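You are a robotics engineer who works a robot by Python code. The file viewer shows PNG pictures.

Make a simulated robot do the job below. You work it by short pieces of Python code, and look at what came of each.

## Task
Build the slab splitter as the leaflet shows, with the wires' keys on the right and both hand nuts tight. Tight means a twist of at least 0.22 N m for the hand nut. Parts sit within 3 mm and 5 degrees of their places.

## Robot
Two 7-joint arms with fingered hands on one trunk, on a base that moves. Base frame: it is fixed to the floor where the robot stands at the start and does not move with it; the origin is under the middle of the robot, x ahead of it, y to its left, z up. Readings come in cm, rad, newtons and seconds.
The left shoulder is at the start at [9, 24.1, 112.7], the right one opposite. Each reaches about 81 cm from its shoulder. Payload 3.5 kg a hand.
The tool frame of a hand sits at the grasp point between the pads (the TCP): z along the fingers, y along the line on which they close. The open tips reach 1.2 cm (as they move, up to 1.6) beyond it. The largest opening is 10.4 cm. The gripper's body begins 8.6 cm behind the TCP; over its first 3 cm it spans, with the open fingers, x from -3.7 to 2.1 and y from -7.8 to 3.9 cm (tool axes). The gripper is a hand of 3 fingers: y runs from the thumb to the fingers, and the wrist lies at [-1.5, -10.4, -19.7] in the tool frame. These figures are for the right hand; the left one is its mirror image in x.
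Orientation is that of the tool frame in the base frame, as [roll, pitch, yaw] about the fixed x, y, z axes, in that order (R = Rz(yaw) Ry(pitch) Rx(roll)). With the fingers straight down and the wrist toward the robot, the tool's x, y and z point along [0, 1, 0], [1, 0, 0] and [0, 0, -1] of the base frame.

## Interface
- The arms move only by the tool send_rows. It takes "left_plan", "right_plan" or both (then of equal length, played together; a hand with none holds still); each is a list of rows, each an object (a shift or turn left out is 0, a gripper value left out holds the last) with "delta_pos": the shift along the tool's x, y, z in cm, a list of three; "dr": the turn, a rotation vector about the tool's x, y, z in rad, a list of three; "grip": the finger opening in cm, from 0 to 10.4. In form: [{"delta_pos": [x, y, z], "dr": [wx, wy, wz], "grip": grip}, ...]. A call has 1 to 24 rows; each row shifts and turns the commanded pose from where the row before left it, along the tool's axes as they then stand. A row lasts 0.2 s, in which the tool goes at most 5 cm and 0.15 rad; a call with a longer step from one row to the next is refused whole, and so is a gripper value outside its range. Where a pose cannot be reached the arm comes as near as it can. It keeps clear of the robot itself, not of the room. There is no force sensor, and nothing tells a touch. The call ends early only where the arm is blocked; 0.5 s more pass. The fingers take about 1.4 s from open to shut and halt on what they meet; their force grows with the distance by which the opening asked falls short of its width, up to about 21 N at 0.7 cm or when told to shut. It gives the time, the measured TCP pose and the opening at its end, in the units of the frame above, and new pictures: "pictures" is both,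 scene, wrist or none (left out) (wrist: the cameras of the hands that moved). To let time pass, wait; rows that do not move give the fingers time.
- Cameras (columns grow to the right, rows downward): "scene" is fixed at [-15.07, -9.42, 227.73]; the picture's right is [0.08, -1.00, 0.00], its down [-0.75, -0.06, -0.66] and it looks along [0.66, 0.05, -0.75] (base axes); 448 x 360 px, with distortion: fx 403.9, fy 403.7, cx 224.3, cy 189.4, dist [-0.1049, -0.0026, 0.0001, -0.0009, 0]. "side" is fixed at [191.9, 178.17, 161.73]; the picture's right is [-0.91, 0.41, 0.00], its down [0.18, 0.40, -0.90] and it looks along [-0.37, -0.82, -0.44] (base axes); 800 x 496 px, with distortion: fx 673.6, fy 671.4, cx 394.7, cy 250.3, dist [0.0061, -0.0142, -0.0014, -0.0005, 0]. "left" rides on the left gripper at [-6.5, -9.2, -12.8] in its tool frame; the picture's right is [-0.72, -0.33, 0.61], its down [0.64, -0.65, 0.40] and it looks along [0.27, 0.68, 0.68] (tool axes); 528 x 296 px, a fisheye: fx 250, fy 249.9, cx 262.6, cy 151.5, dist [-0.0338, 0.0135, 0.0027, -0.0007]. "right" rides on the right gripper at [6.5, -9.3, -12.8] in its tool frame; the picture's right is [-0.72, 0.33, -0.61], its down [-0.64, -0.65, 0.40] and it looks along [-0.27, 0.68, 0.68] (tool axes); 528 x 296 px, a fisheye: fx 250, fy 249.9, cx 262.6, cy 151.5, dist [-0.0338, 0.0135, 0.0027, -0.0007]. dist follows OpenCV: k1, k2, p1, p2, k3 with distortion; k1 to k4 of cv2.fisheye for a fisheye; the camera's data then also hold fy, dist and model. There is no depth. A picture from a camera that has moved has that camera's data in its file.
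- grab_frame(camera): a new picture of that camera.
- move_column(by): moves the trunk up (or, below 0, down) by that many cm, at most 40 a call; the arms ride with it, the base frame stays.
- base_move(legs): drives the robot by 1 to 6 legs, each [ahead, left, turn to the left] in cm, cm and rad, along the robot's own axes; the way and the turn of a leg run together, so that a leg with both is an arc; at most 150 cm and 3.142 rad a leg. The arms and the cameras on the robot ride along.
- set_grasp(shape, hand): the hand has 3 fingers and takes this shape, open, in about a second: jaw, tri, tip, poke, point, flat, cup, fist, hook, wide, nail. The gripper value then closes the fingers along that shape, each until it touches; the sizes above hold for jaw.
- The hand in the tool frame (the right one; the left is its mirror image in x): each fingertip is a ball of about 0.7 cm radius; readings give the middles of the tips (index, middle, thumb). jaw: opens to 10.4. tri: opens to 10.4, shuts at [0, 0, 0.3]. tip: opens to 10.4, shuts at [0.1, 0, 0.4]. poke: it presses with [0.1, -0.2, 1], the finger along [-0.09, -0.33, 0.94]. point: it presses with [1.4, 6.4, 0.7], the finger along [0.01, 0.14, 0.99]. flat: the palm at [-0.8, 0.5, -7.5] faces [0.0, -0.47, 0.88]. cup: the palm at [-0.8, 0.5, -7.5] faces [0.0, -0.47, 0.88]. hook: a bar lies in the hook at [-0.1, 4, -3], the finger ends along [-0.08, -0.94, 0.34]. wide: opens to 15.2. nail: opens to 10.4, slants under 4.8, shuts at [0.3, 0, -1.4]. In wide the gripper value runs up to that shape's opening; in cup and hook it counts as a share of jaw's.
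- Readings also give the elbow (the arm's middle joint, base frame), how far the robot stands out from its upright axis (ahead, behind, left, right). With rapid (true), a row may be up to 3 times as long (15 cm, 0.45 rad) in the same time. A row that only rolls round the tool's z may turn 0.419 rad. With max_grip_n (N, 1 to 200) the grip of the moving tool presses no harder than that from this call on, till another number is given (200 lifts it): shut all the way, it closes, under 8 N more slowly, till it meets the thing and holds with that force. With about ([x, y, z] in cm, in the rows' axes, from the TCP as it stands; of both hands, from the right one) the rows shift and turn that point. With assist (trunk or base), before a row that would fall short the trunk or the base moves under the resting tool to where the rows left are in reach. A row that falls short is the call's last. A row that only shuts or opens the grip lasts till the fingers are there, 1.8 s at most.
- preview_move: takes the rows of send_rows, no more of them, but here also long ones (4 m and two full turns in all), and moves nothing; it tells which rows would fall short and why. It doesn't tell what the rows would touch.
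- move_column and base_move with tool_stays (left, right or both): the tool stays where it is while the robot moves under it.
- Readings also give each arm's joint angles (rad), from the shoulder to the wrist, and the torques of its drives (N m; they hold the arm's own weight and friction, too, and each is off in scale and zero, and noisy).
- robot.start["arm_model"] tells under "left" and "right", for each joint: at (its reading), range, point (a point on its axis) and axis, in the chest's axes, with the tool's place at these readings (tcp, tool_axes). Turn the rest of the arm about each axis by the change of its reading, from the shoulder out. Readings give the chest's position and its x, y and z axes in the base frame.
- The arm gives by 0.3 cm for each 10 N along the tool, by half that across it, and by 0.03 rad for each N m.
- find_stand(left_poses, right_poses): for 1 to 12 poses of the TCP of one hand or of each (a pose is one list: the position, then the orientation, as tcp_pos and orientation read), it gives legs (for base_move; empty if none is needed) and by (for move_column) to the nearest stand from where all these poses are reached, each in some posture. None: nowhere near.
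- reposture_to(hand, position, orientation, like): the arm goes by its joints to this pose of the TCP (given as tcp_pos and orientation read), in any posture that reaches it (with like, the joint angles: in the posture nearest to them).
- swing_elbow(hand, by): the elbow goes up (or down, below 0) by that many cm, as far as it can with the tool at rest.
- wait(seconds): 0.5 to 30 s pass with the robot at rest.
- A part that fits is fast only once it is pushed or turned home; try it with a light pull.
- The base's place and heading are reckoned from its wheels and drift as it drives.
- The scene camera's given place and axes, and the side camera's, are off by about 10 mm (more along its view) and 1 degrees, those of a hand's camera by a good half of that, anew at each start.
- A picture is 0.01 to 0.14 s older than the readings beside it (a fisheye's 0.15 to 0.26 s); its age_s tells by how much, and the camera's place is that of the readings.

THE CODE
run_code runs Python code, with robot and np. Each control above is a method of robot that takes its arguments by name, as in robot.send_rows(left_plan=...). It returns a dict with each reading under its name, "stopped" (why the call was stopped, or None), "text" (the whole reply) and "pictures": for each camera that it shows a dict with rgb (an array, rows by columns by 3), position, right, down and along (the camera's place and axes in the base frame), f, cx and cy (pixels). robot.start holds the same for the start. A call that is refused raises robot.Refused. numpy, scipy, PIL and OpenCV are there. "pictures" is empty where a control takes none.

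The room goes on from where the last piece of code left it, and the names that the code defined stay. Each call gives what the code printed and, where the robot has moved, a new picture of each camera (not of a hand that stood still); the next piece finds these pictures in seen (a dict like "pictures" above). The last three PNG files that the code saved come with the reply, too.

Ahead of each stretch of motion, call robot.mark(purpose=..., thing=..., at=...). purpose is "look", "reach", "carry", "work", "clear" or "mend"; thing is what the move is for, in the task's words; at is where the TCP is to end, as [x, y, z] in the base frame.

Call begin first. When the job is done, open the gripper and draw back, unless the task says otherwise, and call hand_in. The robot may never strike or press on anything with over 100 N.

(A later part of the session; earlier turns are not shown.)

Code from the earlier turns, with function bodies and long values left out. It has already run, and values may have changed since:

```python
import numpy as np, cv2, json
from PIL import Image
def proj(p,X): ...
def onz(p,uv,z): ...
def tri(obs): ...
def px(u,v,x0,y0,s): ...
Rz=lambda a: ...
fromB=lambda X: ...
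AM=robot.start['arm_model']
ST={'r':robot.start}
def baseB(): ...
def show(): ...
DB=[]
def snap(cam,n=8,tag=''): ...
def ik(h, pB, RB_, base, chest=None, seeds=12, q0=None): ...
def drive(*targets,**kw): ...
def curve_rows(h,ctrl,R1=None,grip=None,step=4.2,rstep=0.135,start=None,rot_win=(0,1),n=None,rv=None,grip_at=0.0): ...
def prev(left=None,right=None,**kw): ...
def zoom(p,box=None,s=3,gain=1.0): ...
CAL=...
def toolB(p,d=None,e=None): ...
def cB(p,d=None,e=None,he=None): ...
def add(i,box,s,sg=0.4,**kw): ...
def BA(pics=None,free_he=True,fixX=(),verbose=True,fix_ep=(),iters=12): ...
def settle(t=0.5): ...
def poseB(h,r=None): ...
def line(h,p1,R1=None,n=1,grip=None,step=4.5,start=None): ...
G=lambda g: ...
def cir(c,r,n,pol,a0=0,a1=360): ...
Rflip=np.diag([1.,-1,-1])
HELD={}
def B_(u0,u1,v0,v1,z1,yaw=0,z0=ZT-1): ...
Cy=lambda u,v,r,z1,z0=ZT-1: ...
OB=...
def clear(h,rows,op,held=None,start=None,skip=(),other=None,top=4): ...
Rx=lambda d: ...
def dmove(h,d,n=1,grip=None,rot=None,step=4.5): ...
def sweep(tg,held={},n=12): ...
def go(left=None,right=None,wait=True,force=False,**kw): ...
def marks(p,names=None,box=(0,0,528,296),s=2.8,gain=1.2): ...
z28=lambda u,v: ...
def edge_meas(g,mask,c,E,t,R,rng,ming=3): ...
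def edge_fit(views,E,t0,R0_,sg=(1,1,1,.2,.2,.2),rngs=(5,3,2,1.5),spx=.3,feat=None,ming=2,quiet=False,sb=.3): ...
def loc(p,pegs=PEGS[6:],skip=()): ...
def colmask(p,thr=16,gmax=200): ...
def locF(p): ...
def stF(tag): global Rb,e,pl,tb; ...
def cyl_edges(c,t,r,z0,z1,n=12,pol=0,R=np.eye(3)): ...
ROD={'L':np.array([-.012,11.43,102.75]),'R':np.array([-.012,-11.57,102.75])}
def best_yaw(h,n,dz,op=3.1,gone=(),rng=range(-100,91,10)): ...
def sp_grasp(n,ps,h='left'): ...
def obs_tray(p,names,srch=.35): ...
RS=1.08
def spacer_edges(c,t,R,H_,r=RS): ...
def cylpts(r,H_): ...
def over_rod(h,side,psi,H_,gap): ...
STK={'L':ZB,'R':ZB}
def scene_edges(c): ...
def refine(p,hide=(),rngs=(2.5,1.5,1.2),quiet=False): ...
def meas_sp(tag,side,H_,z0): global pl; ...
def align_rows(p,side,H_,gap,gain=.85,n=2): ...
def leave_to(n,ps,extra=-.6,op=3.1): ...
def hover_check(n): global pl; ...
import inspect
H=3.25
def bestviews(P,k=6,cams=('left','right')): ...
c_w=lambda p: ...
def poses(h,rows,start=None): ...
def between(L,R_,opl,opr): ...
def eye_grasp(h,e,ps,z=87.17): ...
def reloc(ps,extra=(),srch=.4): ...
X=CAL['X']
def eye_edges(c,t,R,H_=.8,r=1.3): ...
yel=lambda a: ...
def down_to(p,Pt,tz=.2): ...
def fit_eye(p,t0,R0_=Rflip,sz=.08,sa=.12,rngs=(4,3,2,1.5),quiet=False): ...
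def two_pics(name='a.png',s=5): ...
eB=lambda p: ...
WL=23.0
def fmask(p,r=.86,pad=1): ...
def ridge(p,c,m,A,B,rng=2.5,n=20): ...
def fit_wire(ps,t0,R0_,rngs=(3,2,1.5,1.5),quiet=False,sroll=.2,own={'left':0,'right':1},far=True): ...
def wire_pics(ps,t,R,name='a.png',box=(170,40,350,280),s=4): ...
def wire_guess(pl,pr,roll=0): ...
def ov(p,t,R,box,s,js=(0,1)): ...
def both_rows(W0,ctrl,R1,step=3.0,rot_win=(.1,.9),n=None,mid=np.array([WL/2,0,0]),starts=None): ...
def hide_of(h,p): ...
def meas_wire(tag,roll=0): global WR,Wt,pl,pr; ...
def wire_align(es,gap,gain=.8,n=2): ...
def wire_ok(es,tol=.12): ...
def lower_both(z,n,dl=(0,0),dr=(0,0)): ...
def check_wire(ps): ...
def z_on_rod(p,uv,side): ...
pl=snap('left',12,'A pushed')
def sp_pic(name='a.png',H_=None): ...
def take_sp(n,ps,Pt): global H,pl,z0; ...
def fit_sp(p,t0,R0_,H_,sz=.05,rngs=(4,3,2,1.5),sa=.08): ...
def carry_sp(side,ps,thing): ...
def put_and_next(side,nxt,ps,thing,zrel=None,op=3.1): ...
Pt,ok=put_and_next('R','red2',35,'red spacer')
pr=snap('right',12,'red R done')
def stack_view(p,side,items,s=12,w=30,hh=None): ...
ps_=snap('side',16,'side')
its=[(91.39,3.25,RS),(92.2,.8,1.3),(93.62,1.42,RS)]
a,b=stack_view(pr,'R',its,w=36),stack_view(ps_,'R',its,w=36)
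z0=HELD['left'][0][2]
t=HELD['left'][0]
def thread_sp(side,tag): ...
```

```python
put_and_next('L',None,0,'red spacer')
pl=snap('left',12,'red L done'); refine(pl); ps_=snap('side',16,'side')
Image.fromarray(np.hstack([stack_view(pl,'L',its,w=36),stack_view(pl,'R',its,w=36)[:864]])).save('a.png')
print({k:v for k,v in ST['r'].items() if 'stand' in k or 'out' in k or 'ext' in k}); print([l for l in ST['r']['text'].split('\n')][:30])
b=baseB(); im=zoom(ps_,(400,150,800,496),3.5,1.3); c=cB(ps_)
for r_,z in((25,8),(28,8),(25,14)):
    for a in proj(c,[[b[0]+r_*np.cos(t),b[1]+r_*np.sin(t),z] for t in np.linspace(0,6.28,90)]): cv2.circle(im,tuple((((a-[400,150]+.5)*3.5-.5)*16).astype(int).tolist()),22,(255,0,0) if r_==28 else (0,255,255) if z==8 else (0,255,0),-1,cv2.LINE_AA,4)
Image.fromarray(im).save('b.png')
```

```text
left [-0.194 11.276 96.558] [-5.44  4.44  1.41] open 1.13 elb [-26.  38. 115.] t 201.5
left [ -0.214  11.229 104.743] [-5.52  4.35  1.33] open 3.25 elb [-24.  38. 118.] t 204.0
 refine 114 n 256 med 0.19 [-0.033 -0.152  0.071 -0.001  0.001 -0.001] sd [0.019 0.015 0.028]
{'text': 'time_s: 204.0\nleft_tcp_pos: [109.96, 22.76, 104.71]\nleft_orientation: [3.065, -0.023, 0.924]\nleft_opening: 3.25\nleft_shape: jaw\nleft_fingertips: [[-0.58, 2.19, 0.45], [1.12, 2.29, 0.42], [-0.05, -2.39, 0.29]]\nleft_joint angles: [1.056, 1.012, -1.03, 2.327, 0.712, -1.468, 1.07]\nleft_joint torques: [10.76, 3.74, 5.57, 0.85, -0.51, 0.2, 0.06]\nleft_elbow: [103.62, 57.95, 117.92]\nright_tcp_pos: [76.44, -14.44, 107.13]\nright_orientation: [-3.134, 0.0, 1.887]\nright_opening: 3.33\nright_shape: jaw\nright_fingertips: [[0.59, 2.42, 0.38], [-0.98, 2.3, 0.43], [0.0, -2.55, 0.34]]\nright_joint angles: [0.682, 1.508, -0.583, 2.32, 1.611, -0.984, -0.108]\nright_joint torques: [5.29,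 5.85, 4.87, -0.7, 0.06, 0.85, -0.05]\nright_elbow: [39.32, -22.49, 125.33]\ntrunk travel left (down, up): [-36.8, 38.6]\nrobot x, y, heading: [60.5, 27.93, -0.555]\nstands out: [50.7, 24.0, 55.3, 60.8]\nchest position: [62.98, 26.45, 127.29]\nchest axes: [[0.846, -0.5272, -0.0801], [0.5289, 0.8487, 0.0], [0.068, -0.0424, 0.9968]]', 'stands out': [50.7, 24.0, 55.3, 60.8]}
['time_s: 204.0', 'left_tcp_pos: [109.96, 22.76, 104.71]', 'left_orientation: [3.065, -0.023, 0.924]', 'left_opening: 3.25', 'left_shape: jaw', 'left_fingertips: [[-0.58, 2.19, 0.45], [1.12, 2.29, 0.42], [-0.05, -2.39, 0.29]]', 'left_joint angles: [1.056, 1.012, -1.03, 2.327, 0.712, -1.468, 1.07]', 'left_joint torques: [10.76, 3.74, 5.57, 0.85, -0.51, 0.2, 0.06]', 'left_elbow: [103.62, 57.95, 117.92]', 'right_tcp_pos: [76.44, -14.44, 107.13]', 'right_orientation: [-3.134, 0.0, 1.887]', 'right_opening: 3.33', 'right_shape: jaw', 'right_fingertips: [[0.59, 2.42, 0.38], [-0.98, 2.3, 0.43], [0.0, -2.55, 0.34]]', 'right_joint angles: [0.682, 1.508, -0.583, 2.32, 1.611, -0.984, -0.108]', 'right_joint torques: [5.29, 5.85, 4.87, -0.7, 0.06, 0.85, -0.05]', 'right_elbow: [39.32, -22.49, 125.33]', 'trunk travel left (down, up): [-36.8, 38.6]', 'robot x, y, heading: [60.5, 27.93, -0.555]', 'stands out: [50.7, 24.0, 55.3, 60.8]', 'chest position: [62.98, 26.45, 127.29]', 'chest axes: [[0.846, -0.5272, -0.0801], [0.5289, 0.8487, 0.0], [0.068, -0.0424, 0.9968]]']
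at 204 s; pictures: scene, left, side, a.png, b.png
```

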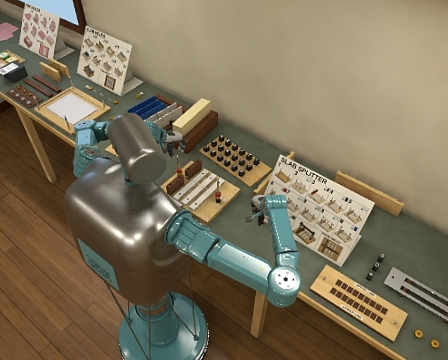

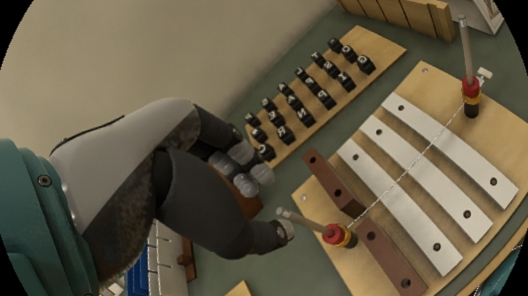

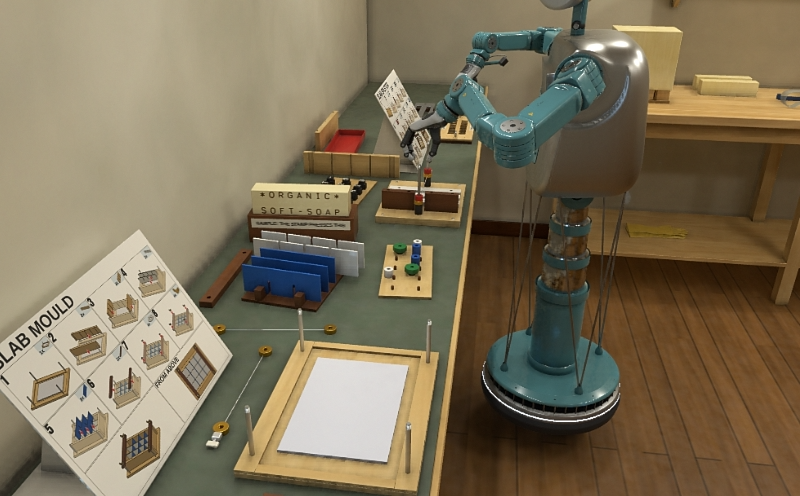

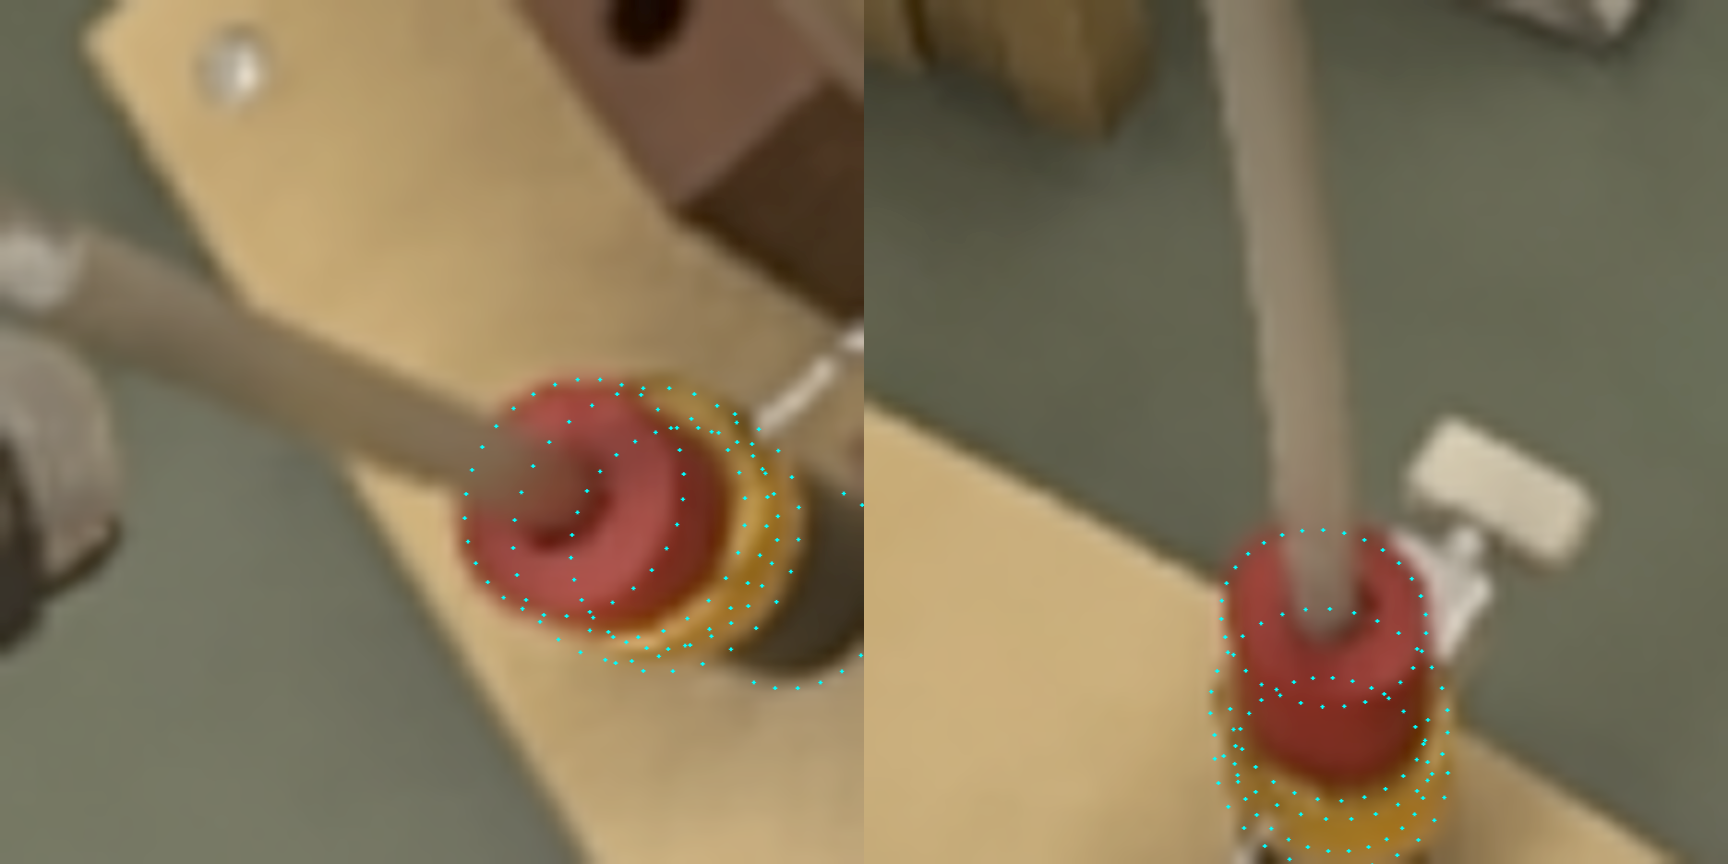

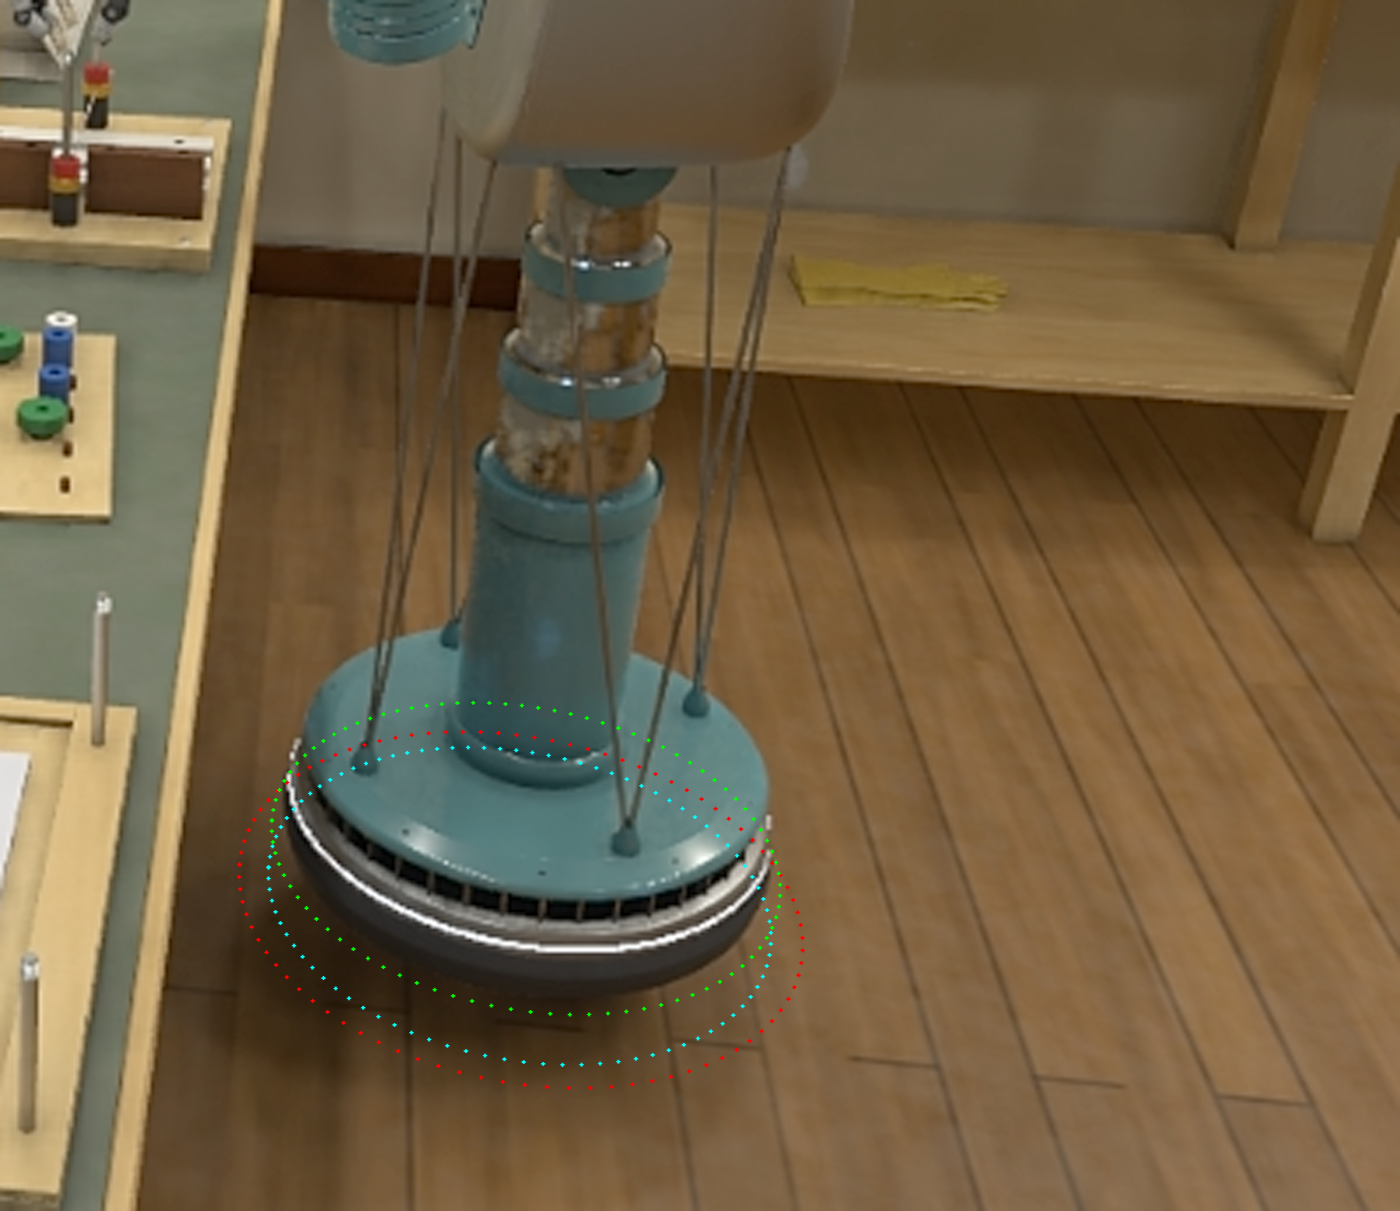

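```python
STK['L']=STK['R']=93.63
dB=X['eyeB_far']-X['eyeB_near']; aB=np.degrees(np.arctan2(dB[1],dB[0])); print(aB)
def shoulder(h,b): return np.array([b[0],b[1],126.9])+Rz(np.radians(b[2]))@[9.0,24.1*(1 if h=='left' else -1),0]
def wrist(h,p,R): return p+R@[1.5*(1 if h=='left' else -1),-10.4,-19.7]
gl,Rl=eye_grasp('left',X['eyeB_near'],aB); gr,Rr=eye_grasp('right',X['eyeB_far'],aB+90-12)
for b in[(-40,60,25),(-40,66,25),(-40,72,25),(-40,56,35),(-40,62,35),(-40,68,35),(-39,70,30),(-38,66,30),(-38,72,35),(-38,62,40)]:
    a=ik('left',gl,Rl,b,seeds=3); c=ik('right',gr,Rr,b,seeds=3)
    print(b,'L',round(np.linalg.norm(shoulder('left',b)-wrist('left',gl,Rl)),1),a[0],a[1],a[2],'R',round(np.linalg.norm(shoulder('right',b)-wrist('right',gr,Rr)),1),c[0],c[1],c[2],c[3])
```

```text
8.957096689958151
(-40, 60, 25) L 49.2 0.0 0.32 [ 1.07 -0.08 -1.45  1.15  0.4  -1.13  1.1 ] R 64.1 7.99 0.16 [ 1.27  0.1  -0.98  0.2   1.6  -0.89 -1.3 ] [  1.  52. 118.]
(-40, 66, 25) L 51.2 0.0 0.15 [ 1.06 -0.25 -1.49  1.01  0.38 -1.14  1.15] R 62.2 6.29 0.16 [ 1.26  0.19 -0.92  0.2   1.59 -0.97 -1.38] [  2.  55. 117.]
(-40, 72, 25) L 53.8 0.91 0.0 [ 1.08 -0.4  -1.57  0.88  0.4  -1.12  1.23] R 60.7 5.02 0.16 [ 1.3   0.3  -1.45  0.2   2.18 -0.99 -1.48] [  3.  59. 117.]
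(-40, 56, 35) L 52.0 0.0 0.16 [ 1.1  -0.25 -1.48  0.91  0.51 -0.97  0.91] R 61.8 6.04 0.16 [ 1.25  0.23 -0.86  0.2   1.53 -0.91 -1.27] [  4.  52. 117.]
(-40, 62, 35) L 53.4 0.0 0.0 [ 1.08 -0.4  -1.51  0.8   0.46 -0.99  0.98] R 59.7 4.2 0.16 [ 1.27  0.34 -1.19  0.2   1.91 -0.95 -1.36] [  5.  55. 117.]
(-40, 68, 35) L 55.4 2.87 0.0 [ 1.05 -0.4  -1.57  0.94  0.4  -1.04  1.12] R 58.2 2.81 0.16 [ 1.23  0.42 -0.92  0.2   1.71 -1.05 -1.44] [  6.  58. 117.]
(-39, 70, 30) L 53.7 1.25 0.0 [ 1.06 -0.4  -1.57  0.93  0.39 -1.11  1.19] R 58.5 3.11 0.16 [ 1.23  0.34 -0.87  0.2   1.63 -1.06 -1.45] [  5.  59. 117.]
(-38, 66, 30) L 51.3 0.0 0.09 [ 1.03 -0.31 -1.5   1.02  0.36 -1.15  1.13] R 58.5 3.21 0.16 [ 1.28  0.29 -1.29  0.2   2.   -0.98 -1.4 ] [  6.  56. 117.]
(-38, 72, 35) L 55.4 3.86 0.0 [ 0.99 -0.4  -1.57  1.04  0.31 -1.12  1.17] R 55.7 0.62 0.16 [ 1.21  0.48 -0.95  0.2   1.77 -1.11 -1.5 ] [  8.  60. 117.]
(-38, 62, 40) L 53.4 0.7 0.0 [ 1.07 -0.4  -1.57  0.9   0.46 -1.    1.  ] R 56.3 1.26 0.16 [ 1.22  0.42 -0.97  0.2   1.76 -1.01 -1.37] [  8.  56. 117.]
at 204 s; pictures: none, as the robot has not moved
```

```python
print(np.array(AM['left']['range']).round(2).tolist())
def ikq(h,p,R,b): a=ik(h,p,R,b,seeds=2); return (float(a[0]),float(a[1]),round(float(np.linalg.norm(shoulder(h,b)-wrist(h,p,R))),1))
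for b in[(-41,60,15),(-41,66,15),(-41,60,22),(-41,66,22),(-40,70,15)]:
    for pn,a in(((-3,71),4),((-7,70.5),4)):
        e0=np.array([*pn,86.9]); e1=e0+Rz(np.radians(a))@[WL,0,0]
        print(b,pn,ikq('left',gl,Rl,b),ikq('left',*eye_grasp('left',e0,a),b),ikq('right',*eye_grasp('right',e1,a+75),b))
for n in('mould','mrod1','mrod2','divid','leaflet2','leaf2foot','soap','tray'):
    try: print(n,[np.round(c.cell_contents,1).tolist() for c in OB[n].__closure__])
    except Exception as ex: print(n,ex)
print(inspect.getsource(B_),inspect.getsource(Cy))
```

```text
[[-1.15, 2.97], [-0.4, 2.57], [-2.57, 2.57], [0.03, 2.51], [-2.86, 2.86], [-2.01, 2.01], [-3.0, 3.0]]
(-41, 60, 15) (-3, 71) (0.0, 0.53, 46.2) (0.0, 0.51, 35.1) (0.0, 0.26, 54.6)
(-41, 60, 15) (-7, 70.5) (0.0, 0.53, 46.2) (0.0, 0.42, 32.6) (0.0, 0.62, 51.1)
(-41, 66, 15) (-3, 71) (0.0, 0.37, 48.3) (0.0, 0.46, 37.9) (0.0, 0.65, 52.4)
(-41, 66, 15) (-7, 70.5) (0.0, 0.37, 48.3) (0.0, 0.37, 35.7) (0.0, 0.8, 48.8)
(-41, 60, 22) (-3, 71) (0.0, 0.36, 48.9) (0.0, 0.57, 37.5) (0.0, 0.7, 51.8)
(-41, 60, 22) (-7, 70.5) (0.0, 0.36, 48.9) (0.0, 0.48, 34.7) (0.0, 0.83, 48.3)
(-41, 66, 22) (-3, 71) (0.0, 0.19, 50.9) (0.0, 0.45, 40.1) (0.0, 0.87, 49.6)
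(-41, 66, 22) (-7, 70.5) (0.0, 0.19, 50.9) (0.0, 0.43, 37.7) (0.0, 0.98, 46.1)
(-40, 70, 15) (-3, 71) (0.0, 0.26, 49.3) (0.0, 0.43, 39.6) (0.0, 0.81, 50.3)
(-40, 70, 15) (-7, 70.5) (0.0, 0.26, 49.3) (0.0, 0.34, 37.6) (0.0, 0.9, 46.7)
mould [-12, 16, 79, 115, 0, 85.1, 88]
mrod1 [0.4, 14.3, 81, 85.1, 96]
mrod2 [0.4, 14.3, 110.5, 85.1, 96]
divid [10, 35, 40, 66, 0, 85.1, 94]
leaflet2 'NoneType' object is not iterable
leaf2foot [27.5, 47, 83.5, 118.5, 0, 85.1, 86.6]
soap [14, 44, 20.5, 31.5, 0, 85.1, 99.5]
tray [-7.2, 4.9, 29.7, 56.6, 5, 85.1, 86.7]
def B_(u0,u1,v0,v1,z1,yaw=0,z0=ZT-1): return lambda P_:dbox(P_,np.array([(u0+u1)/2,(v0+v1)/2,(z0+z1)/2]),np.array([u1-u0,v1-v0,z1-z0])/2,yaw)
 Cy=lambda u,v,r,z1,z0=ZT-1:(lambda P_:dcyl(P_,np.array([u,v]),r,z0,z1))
at 204 s; pictures: none, as the robot has not moved
```

```python
tg=(-41,62,19); sweep(tg)
b=baseB(); th=np.radians(tg[2]-b[2]); d=Rz(-np.radians(b[2]))@np.array([tg[0]-b[0],tg[1]-b[1],0]); d=Rz(-th/2)@d*(th/2)/np.sin(th/2); c=np.array([b[0],b[1],0]); pts=[]
for i in range(12): c=c+Rz(np.radians(b[2])+th*(i+.5)/12)@d/12; pts.append(c[:2].round(1).tolist())
print(pts)
```

```text
left ends [ -5.7  97.  104.7] [14.  4.  1.] [('rodL', (2.14, 0, 0)), ('mrod3', (8.88, 9, 2)), ('soap', (10.69, 2, 3))]
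right ends [  1.9  47.6 107.1] [69. -0.  0.] [('rodR', (3.24, 3, 1)), ('rodL', (3.29, 6, 0)), ('leaflet', (10.29, 0, 18))]
[[-43.8, -4.4], [-42.7, 1.6], [-41.8, 7.6], [-41.0, 13.6], [-40.4, 19.6], [-40.0, 25.7], [-39.7, 31.7], [-39.7, 37.8], [-39.7, 43.9], [-40.0, 49.9], [-40.4, 56.0], [-41.0, 62.0]]
at 204 s; pictures: none, as the robot has not moved
```

```python
robot.mark(purpose='reach',thing='wire',at=list(fromB(gl)))
r=drive((-41.5,62,19)); print(r.get('stopped')); settle()
pl=snap('left',12,'ep6'); pr=snap('right',12,'ep6')
nm=[n for n in CAL['X'] if '#' not in n and (n.startswith(('eyeB','eyeC','white','blue','green','tray','tp','mrod','mould')))]; print(nm, [n for n in CAL['X'] if '#' not in n and n not in nm])
Image.fromarray(marks(pl,nm)).save('a.png'); Image.fromarray(marks(pr,nm)).save('b.png'); show()
```

```text
None
['eyeB_near', 'eyeB_far', 'eyeC_r', 'eyeC_l', 'green1', 'green2', 'mould_a', 'mould_b', 'mould_c', 'tray_a', 'tray_b', 'tray_c', 'tray_d', 'white1', 'blue1', 'white2', 'blue2'] ['eyeA_L', 'eyeA_R', 'rodR_b', 'rodL_b', 'rodL_t', 'brd_FL', 'brd_BL', 'brd_BR', 'brd_FR', 'fenceA_h1', 'fenceA_h2', 'slatA_h1', 'slatA_h2', 'fenceB_h1', 'fenceB_h2', 'leaf_TL', 'leaf_TR', 'leaf_BL', 'leaf_BR', 'stamp_c', 'stamp_d', 'slatC_h1', 'slatC_h2', 'stamp_e', 'slatB_h1', 'slatB_h2', 'star', 'O1', 'O2', 'foot', 'gray_h', 'slatA2_h1', 'slatA2_h2', 'p_n0', 'p_n1', 'p_n2', 'p_f0', 'p_f1', 'p_f2', 'q0', 'q1', 'q2', 'screwFL', 'rodR_t', 'q3', 'sM_n', 'sM_f', 'hB_n', 'hB_f', 'sL_n', 'sL_f', 'sR_n', 'sR_f', 'screwFR', 'screwBR', 'red1', 'black1', 'black2', 'red2']
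t 209.0 base [-41.614  61.269  18.913] chest [103.67, 86.35, 127.25] pitch 4.6
left [ -6.33   96.075 104.911] [13.747  4.345  1.263] open 3.25 jaw elbow [-37.851 113.867 118.14 ] q [1.058, 1.012, -1.03, 2.328, 0.712, -1.468, 1.072]
right [  1.341  46.707 107.205] [68.912 -0.29   0.137] open 3.33 jaw elbow [-15.994  12.794 125.55 ] q [0.681, 1.51, -0.583, 2.32, 1.613, -0.979, -0.11]
at 209 s; pictures: scene, right, left, side, a.png, b.png
```

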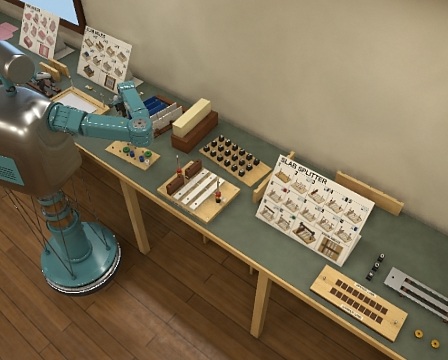

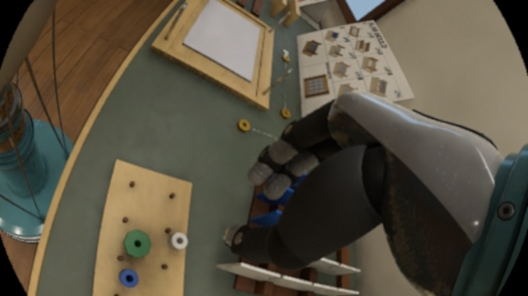

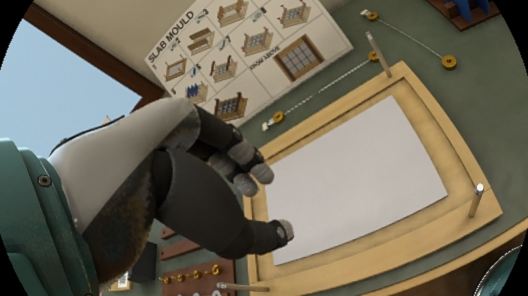

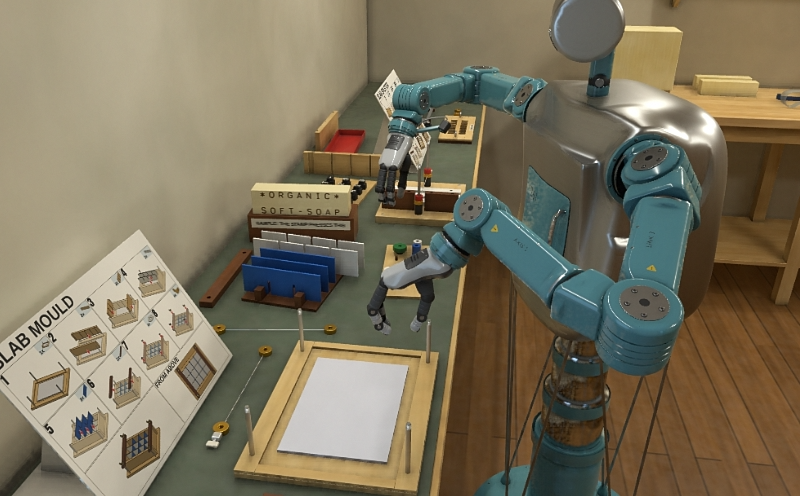

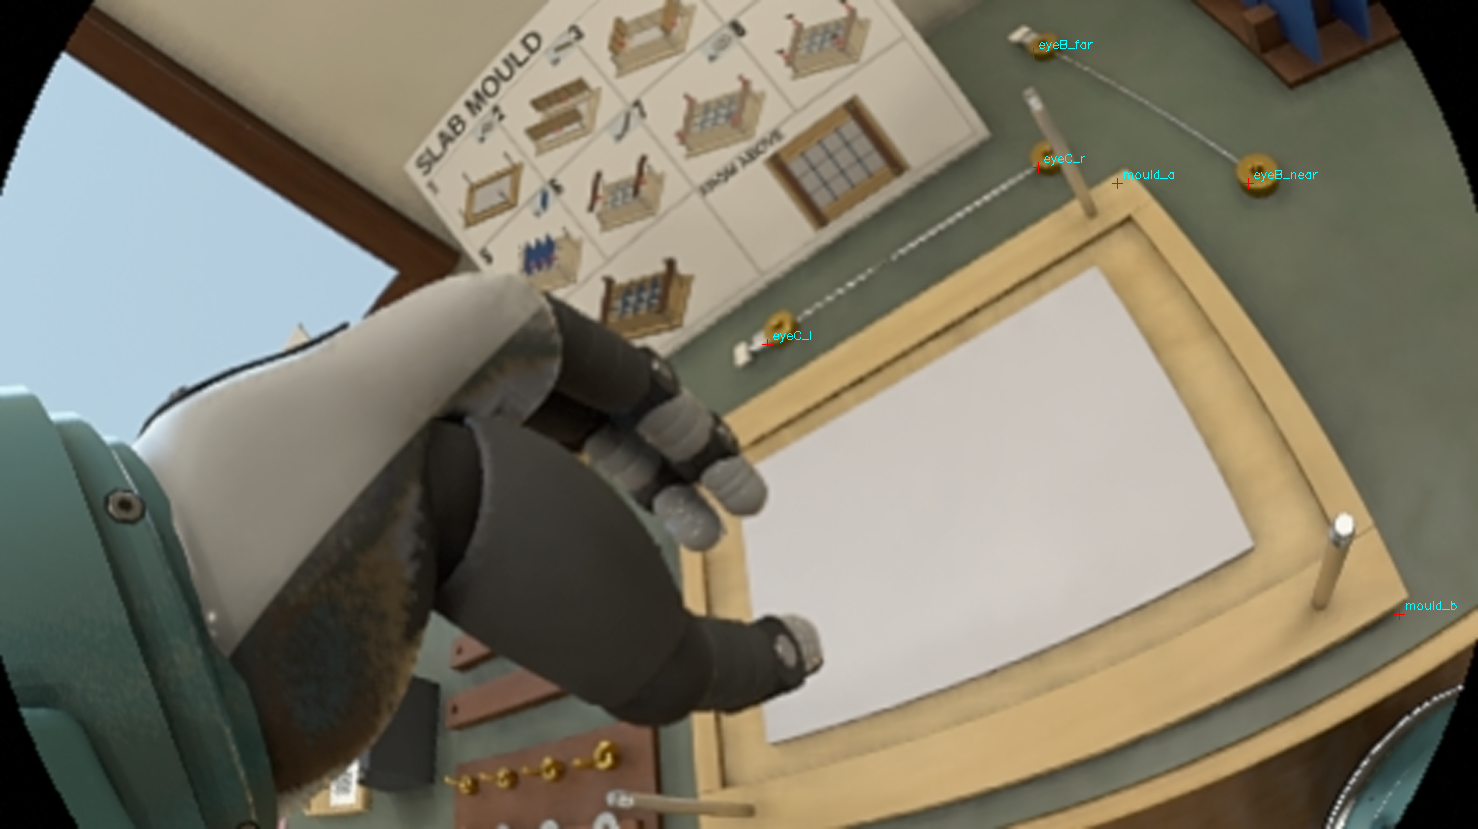

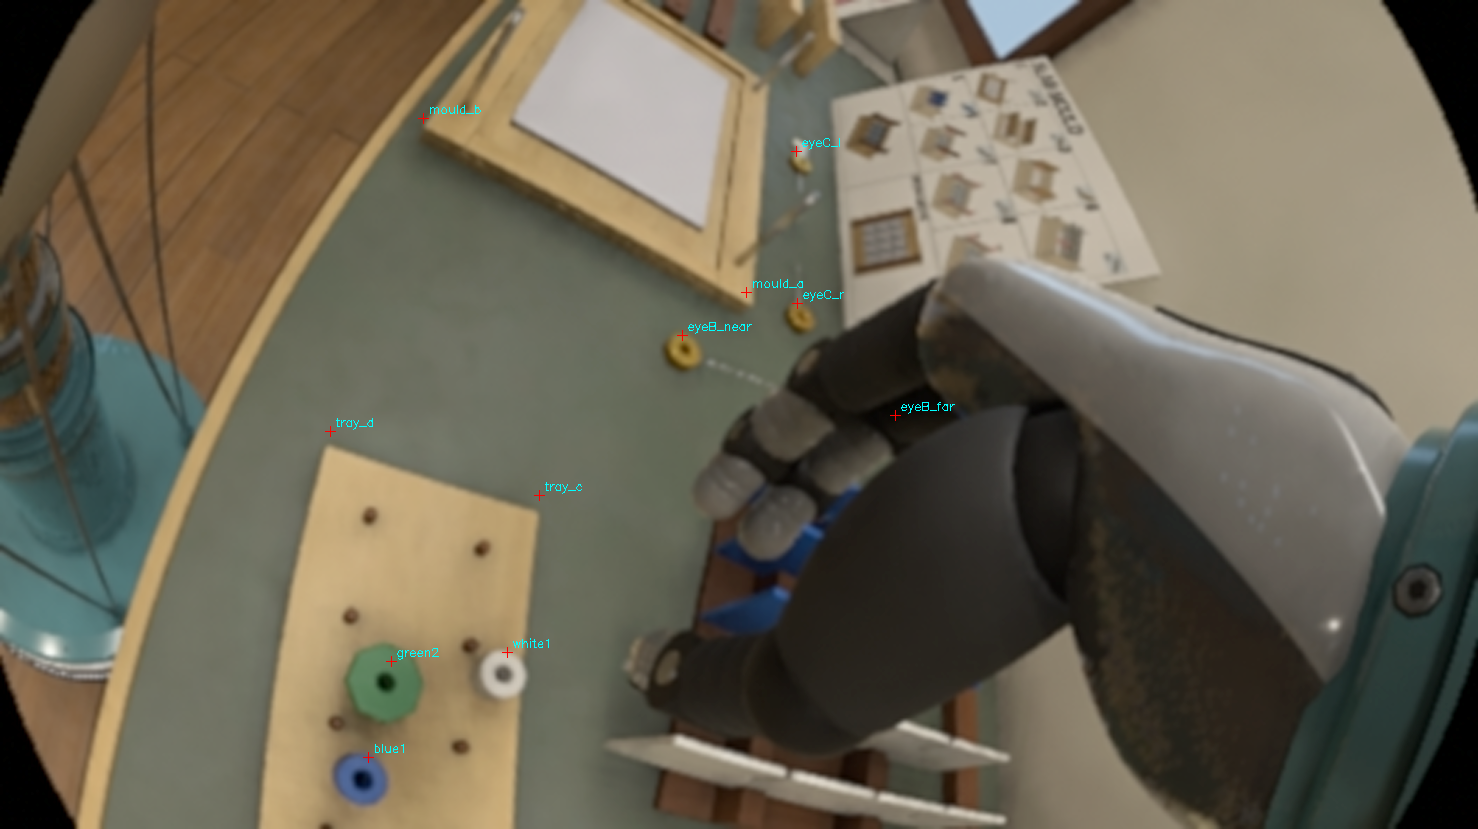

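```python
add(pl['id'],(0,0),2.8,.6,eyeB_near=(1256,172),eyeB_far=(1042,45),eyeC_r=(1046,157),eyeC_l=(778,325),mould_a=(1130,170),mould_b=(1408,596))
add(pr['id'],(0,0),2.8,.5,eyeB_near=(683,349),eyeC_r=(800,316),eyeC_l=(800,162),white1=(504,674),green2=(386,682),blue1=(362,779),tray_c=(539,512),tray_d=(328,446),mould_a=(750,301),mould_b=(424,128))
BA(verbose=False); X=CAL['X']; print(CAL['ep'][6]); print({n:e.round(1).tolist() for (i,n),e in BA.errs.items() if i in(pl['id'],pr['id'])})
for n in('eyeB_near','eyeB_far','eyeC_r','eyeC_l','mould_a','mould_b','rodL_t','rodR_t','white1','sR_n'): print(n,X[n])
P2=lambda a:np.array(px(a[0],a[1],0,0,2.8)); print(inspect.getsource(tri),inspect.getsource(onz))
cl,cr=cB(pl),cB(pr); show()
```

```text
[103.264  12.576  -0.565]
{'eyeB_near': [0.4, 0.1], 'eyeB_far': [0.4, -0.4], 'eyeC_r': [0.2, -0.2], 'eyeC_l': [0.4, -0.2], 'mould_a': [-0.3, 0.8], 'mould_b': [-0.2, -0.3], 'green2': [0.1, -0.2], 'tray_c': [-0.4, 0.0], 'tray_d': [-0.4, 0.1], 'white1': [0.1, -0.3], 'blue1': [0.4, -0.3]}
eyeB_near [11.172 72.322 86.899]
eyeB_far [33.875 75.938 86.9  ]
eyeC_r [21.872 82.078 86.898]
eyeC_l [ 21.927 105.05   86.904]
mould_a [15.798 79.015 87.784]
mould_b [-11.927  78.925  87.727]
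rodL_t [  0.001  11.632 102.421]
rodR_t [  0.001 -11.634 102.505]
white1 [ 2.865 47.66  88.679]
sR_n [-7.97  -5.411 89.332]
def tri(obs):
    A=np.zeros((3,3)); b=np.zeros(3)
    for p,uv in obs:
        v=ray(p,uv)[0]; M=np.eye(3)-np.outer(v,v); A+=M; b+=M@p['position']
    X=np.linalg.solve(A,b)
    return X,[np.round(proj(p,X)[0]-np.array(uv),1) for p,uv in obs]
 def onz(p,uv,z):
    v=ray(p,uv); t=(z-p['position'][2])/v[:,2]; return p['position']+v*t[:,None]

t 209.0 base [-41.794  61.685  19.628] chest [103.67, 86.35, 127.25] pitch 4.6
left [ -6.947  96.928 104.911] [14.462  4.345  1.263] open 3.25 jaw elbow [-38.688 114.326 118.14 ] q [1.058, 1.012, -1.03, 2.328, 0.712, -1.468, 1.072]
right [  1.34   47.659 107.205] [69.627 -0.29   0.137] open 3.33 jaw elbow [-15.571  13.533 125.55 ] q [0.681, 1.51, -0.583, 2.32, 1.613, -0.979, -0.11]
at 209 s; pictures: none, as the robot has not moved
```

```python
for i in(114,90,98): st=dict(STK); refine(DB[i]) if i==114 else None
print({n:X[n] for n in('sR_n','sR_f','sM_n','sM_f','sL_n','sL_f')})
for nm_,a,b in(('mrod1 tip',(1031,92),(816,195)),('mrod1 base',(1092,214),(738,263)),('front tip',(1344,520),(519,10)),('front base',(1321,606),(472,92))): print(nm_,tri([(cl,P2(a)),(cr,P2(b))]))
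print('leaf corner',onz(cl,P2((990,135)),86.4),'leaf far',onz(cr,P2((832,100)),86.4),'rack corner',onz(cl,P2((1291,86)),86.3))
dB=X['eyeB_far']-X['eyeB_near']; aB=np.degrees(np.arctan2(dB[1],dB[0]))
gl,Rl=eye_grasp('left',X['eyeB_near'],aB)
p,R=poseB('left'); L=curve_rows('left',[p+[3,-10,0],gl+[-2,0,17],gl+[0,0,8],gl+[0,0,2.6]],Rl,grip=3.5)
print(len(L),clear('left',L,3.5),between(L,[],3.5,3.3)); print(prev(L+line('left',gl,start=(gl+[0,0,2.6],Rl)),None)[:80])
```

```text
refine 114 n 256 med 0.17 [-0.037 -0.15   0.07  -0.001  0.001 -0.001] sd [0.019 0.015 0.027]
{'sR_n': array([-7.97 , -5.411, 89.332]), 'sR_f': array([ 8.023, -5.444, 89.333]), 'sM_n': array([-7.967, -0.741, 89.334]), 'sM_f': array([ 8.032, -0.737, 89.336]), 'sL_n': array([-8.068,  4.03 , 89.321]), 'sL_f': array([ 7.936,  3.993, 89.326])}
mrod1 tip (array([14.258, 82.441, 97.129]), [array([-0. , -0.1]), array([-0.,  0.])])
mrod1 base (array([14.313, 82.51 , 87.798]), [array([-0.3, -0.3]), array([-0.3,  0. ])])
front tip (array([-10.182,  82.472,  97.139]), [array([0.6, 0.9]), array([0.5, 0.1])])
front base (array([-10.472,  82.842,  89.252]), [array([-0.9, -1.4]), array([-0.9, -0.2])])
leaf corner [[27.953 84.43  86.4  ]] leaf far [[ 28.091 126.87   86.4  ]] rack corner [[16.125 65.193 86.3  ]]
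10 [('table', (2.52, 9, 0)), ('divid', (4.6, 9, 13)), ('mould', (4.89, 9, 1)), ('mrod1', (5.22, 8, 4))] [37.6, 33.9, 30.2, 26.5, 22.9, 19.3, 15.8, 12.7, 10.4, 10.0, 11.3]
every row is in reach
left fingertips at the last pose, as now bent (base frame)
at 209 s; pictures: scene, side
```

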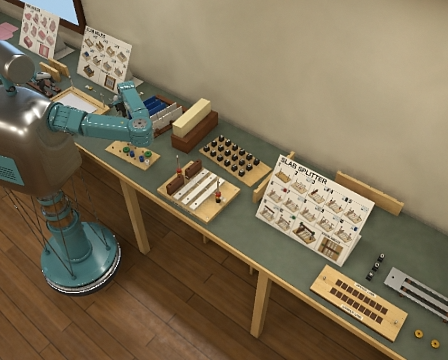

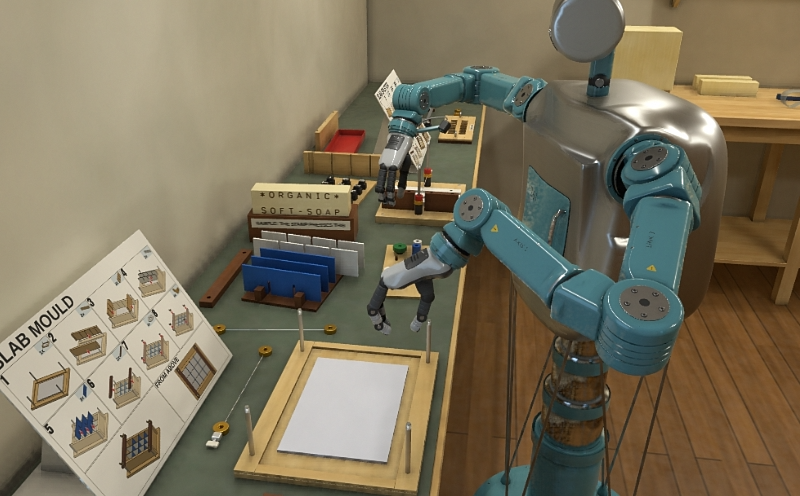

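```python
print(tri([(cl,P2((403,165))),(cr,P2((1046,55)))]))
for k,(u_,v_) in enumerate(((14.3,82.5),(14.3,111.5),(-10.3,82.5),(-10.3,111.5))): OB['mrod%d'%(k+1)]=Cy(u_,v_,.45,97.2)
OB['divid']=B_(10,36,40,60,94); OB['rack']=B_(15.8,36,40,65.5,88.5); OB['divid2']=B_(14,36,40,63.5,94)
go(L)
pl=snap('left',12,'B hover')
def find_eye(p,P0,rngs=(4,3,2,1.5)):
    c=cB(p); t=np.array(P0,float)
    for k in range(2): t,R=edge_fit([(p,c,fmask(p))],eye_edges(c,t,np.eye(3)),np.r_[t[:2],P0[2]],np.eye(3),sg=(.5,.5,.04,.002,.002,.001),rngs=rngs if k==0 else (1.5,),feat=yel,quiet=k==0)
    P_,R_=toolB(p); print(' eyelet',t,'off',t-P0,'in tool',R_.T@(t-P_)); return t
eN=find_eye(pl,X['eyeB_near'])
Image.fromarray(ov(pl,eN,Rz(np.radians(aB)),(0,0,528,296),2.6)).save('a.png')
```

```text
(array([ 42.5  , 125.888, 112.732]), [array([-0.3, -0.2]), array([-0.2,  0.1])])
left [11.22  72.201 89.721] [ 9.31  0.11 -0.31] open 3.6 elb [-20.  91. 112.] t 211.9
fit n [53] med px 0.14 bias 0.00 sd [0.019 0.016 0.034] [0.11 0.11 0.06]
 eyelet [11.2   72.375 86.904] off [0.028 0.054 0.005] in tool [0.175 0.018 2.85 ]
at 212 s; pictures: scene, left, side, a.png
```

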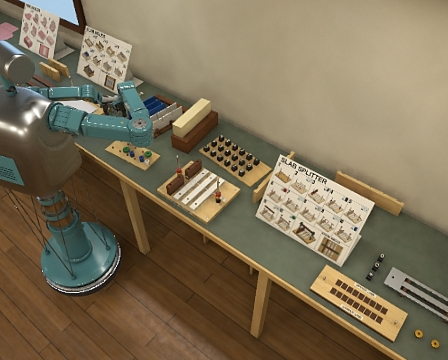

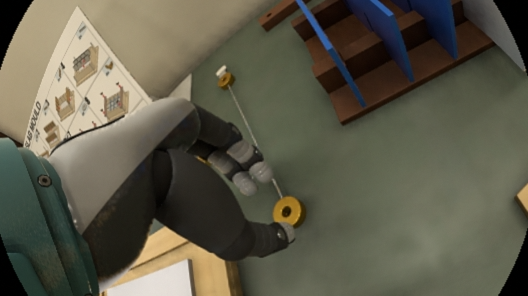

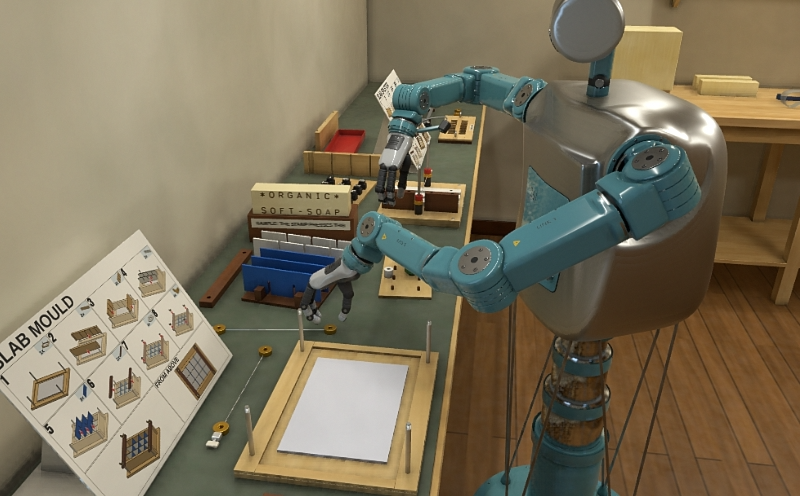

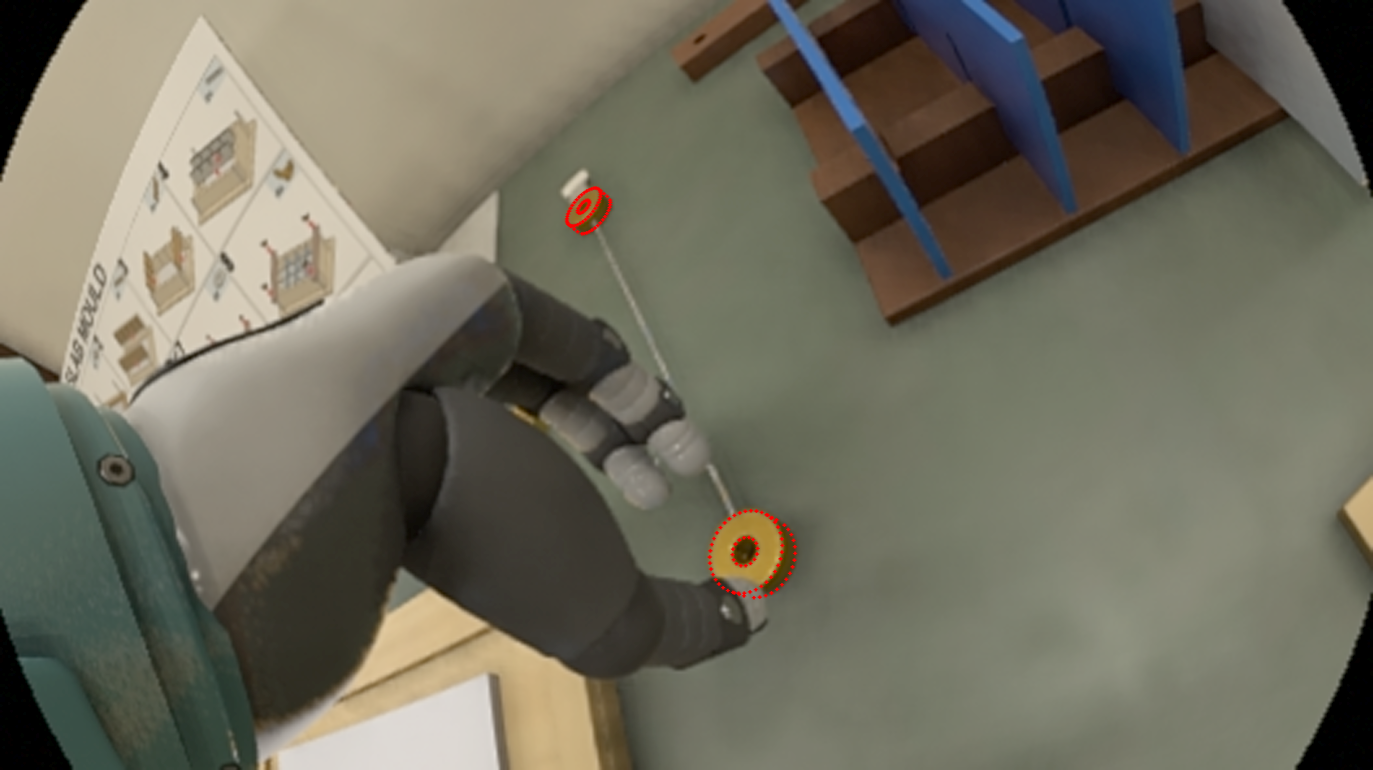

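```python
BARH=(pl['id'],np.array(px(700,38,0,0,2.6)))
go(down_to(pl,eN,tz=.12)+G(0),max_grip_n=15)
pl=snap('left',12,'B grip')
P_,R_=toolB(pl); print(R_.T@(eN-P_))
Wt,WR=fit_wire([pl],eN,Rz(np.radians(aB)),own={'left':0},sroll=.02) if False else (None,None)
def fit_wire1(p,t,R,j=0,sroll=.03):
    """one camera only"""
    keep=dict(HELD); o=fit_wire([p,p],t,R,own={p['cam']:j},sroll=sroll); return o
Wt,WR=fit_wire1(pl,eN,Rz(np.radians(aB)))
Image.fromarray(ov(pl,Wt,WR,(180,40,360,260),4.5)).save('a.png')
```

```text
left [11.341 72.125 87.259] [ 9.25  0.05 -0.27] open 1.67 elb [-19.  91. 112.] t 214.6
[ 0.265 -0.089  0.367]
wire n [58, 58] [12, 12] med 0.17 sd [0.068 0.057 0.104] 0.5 off [ 0.  0. -0.] 
 plain [11.073 72.441 87.108] keyed [33.801 75.969 87.048] roll,pitch,yaw [-0.19  0.15  8.82] 
 in hands {'left': array([ 0.349, -0.203,  0.163])}
at 215 s; pictures: scene, left, side, a.png
```

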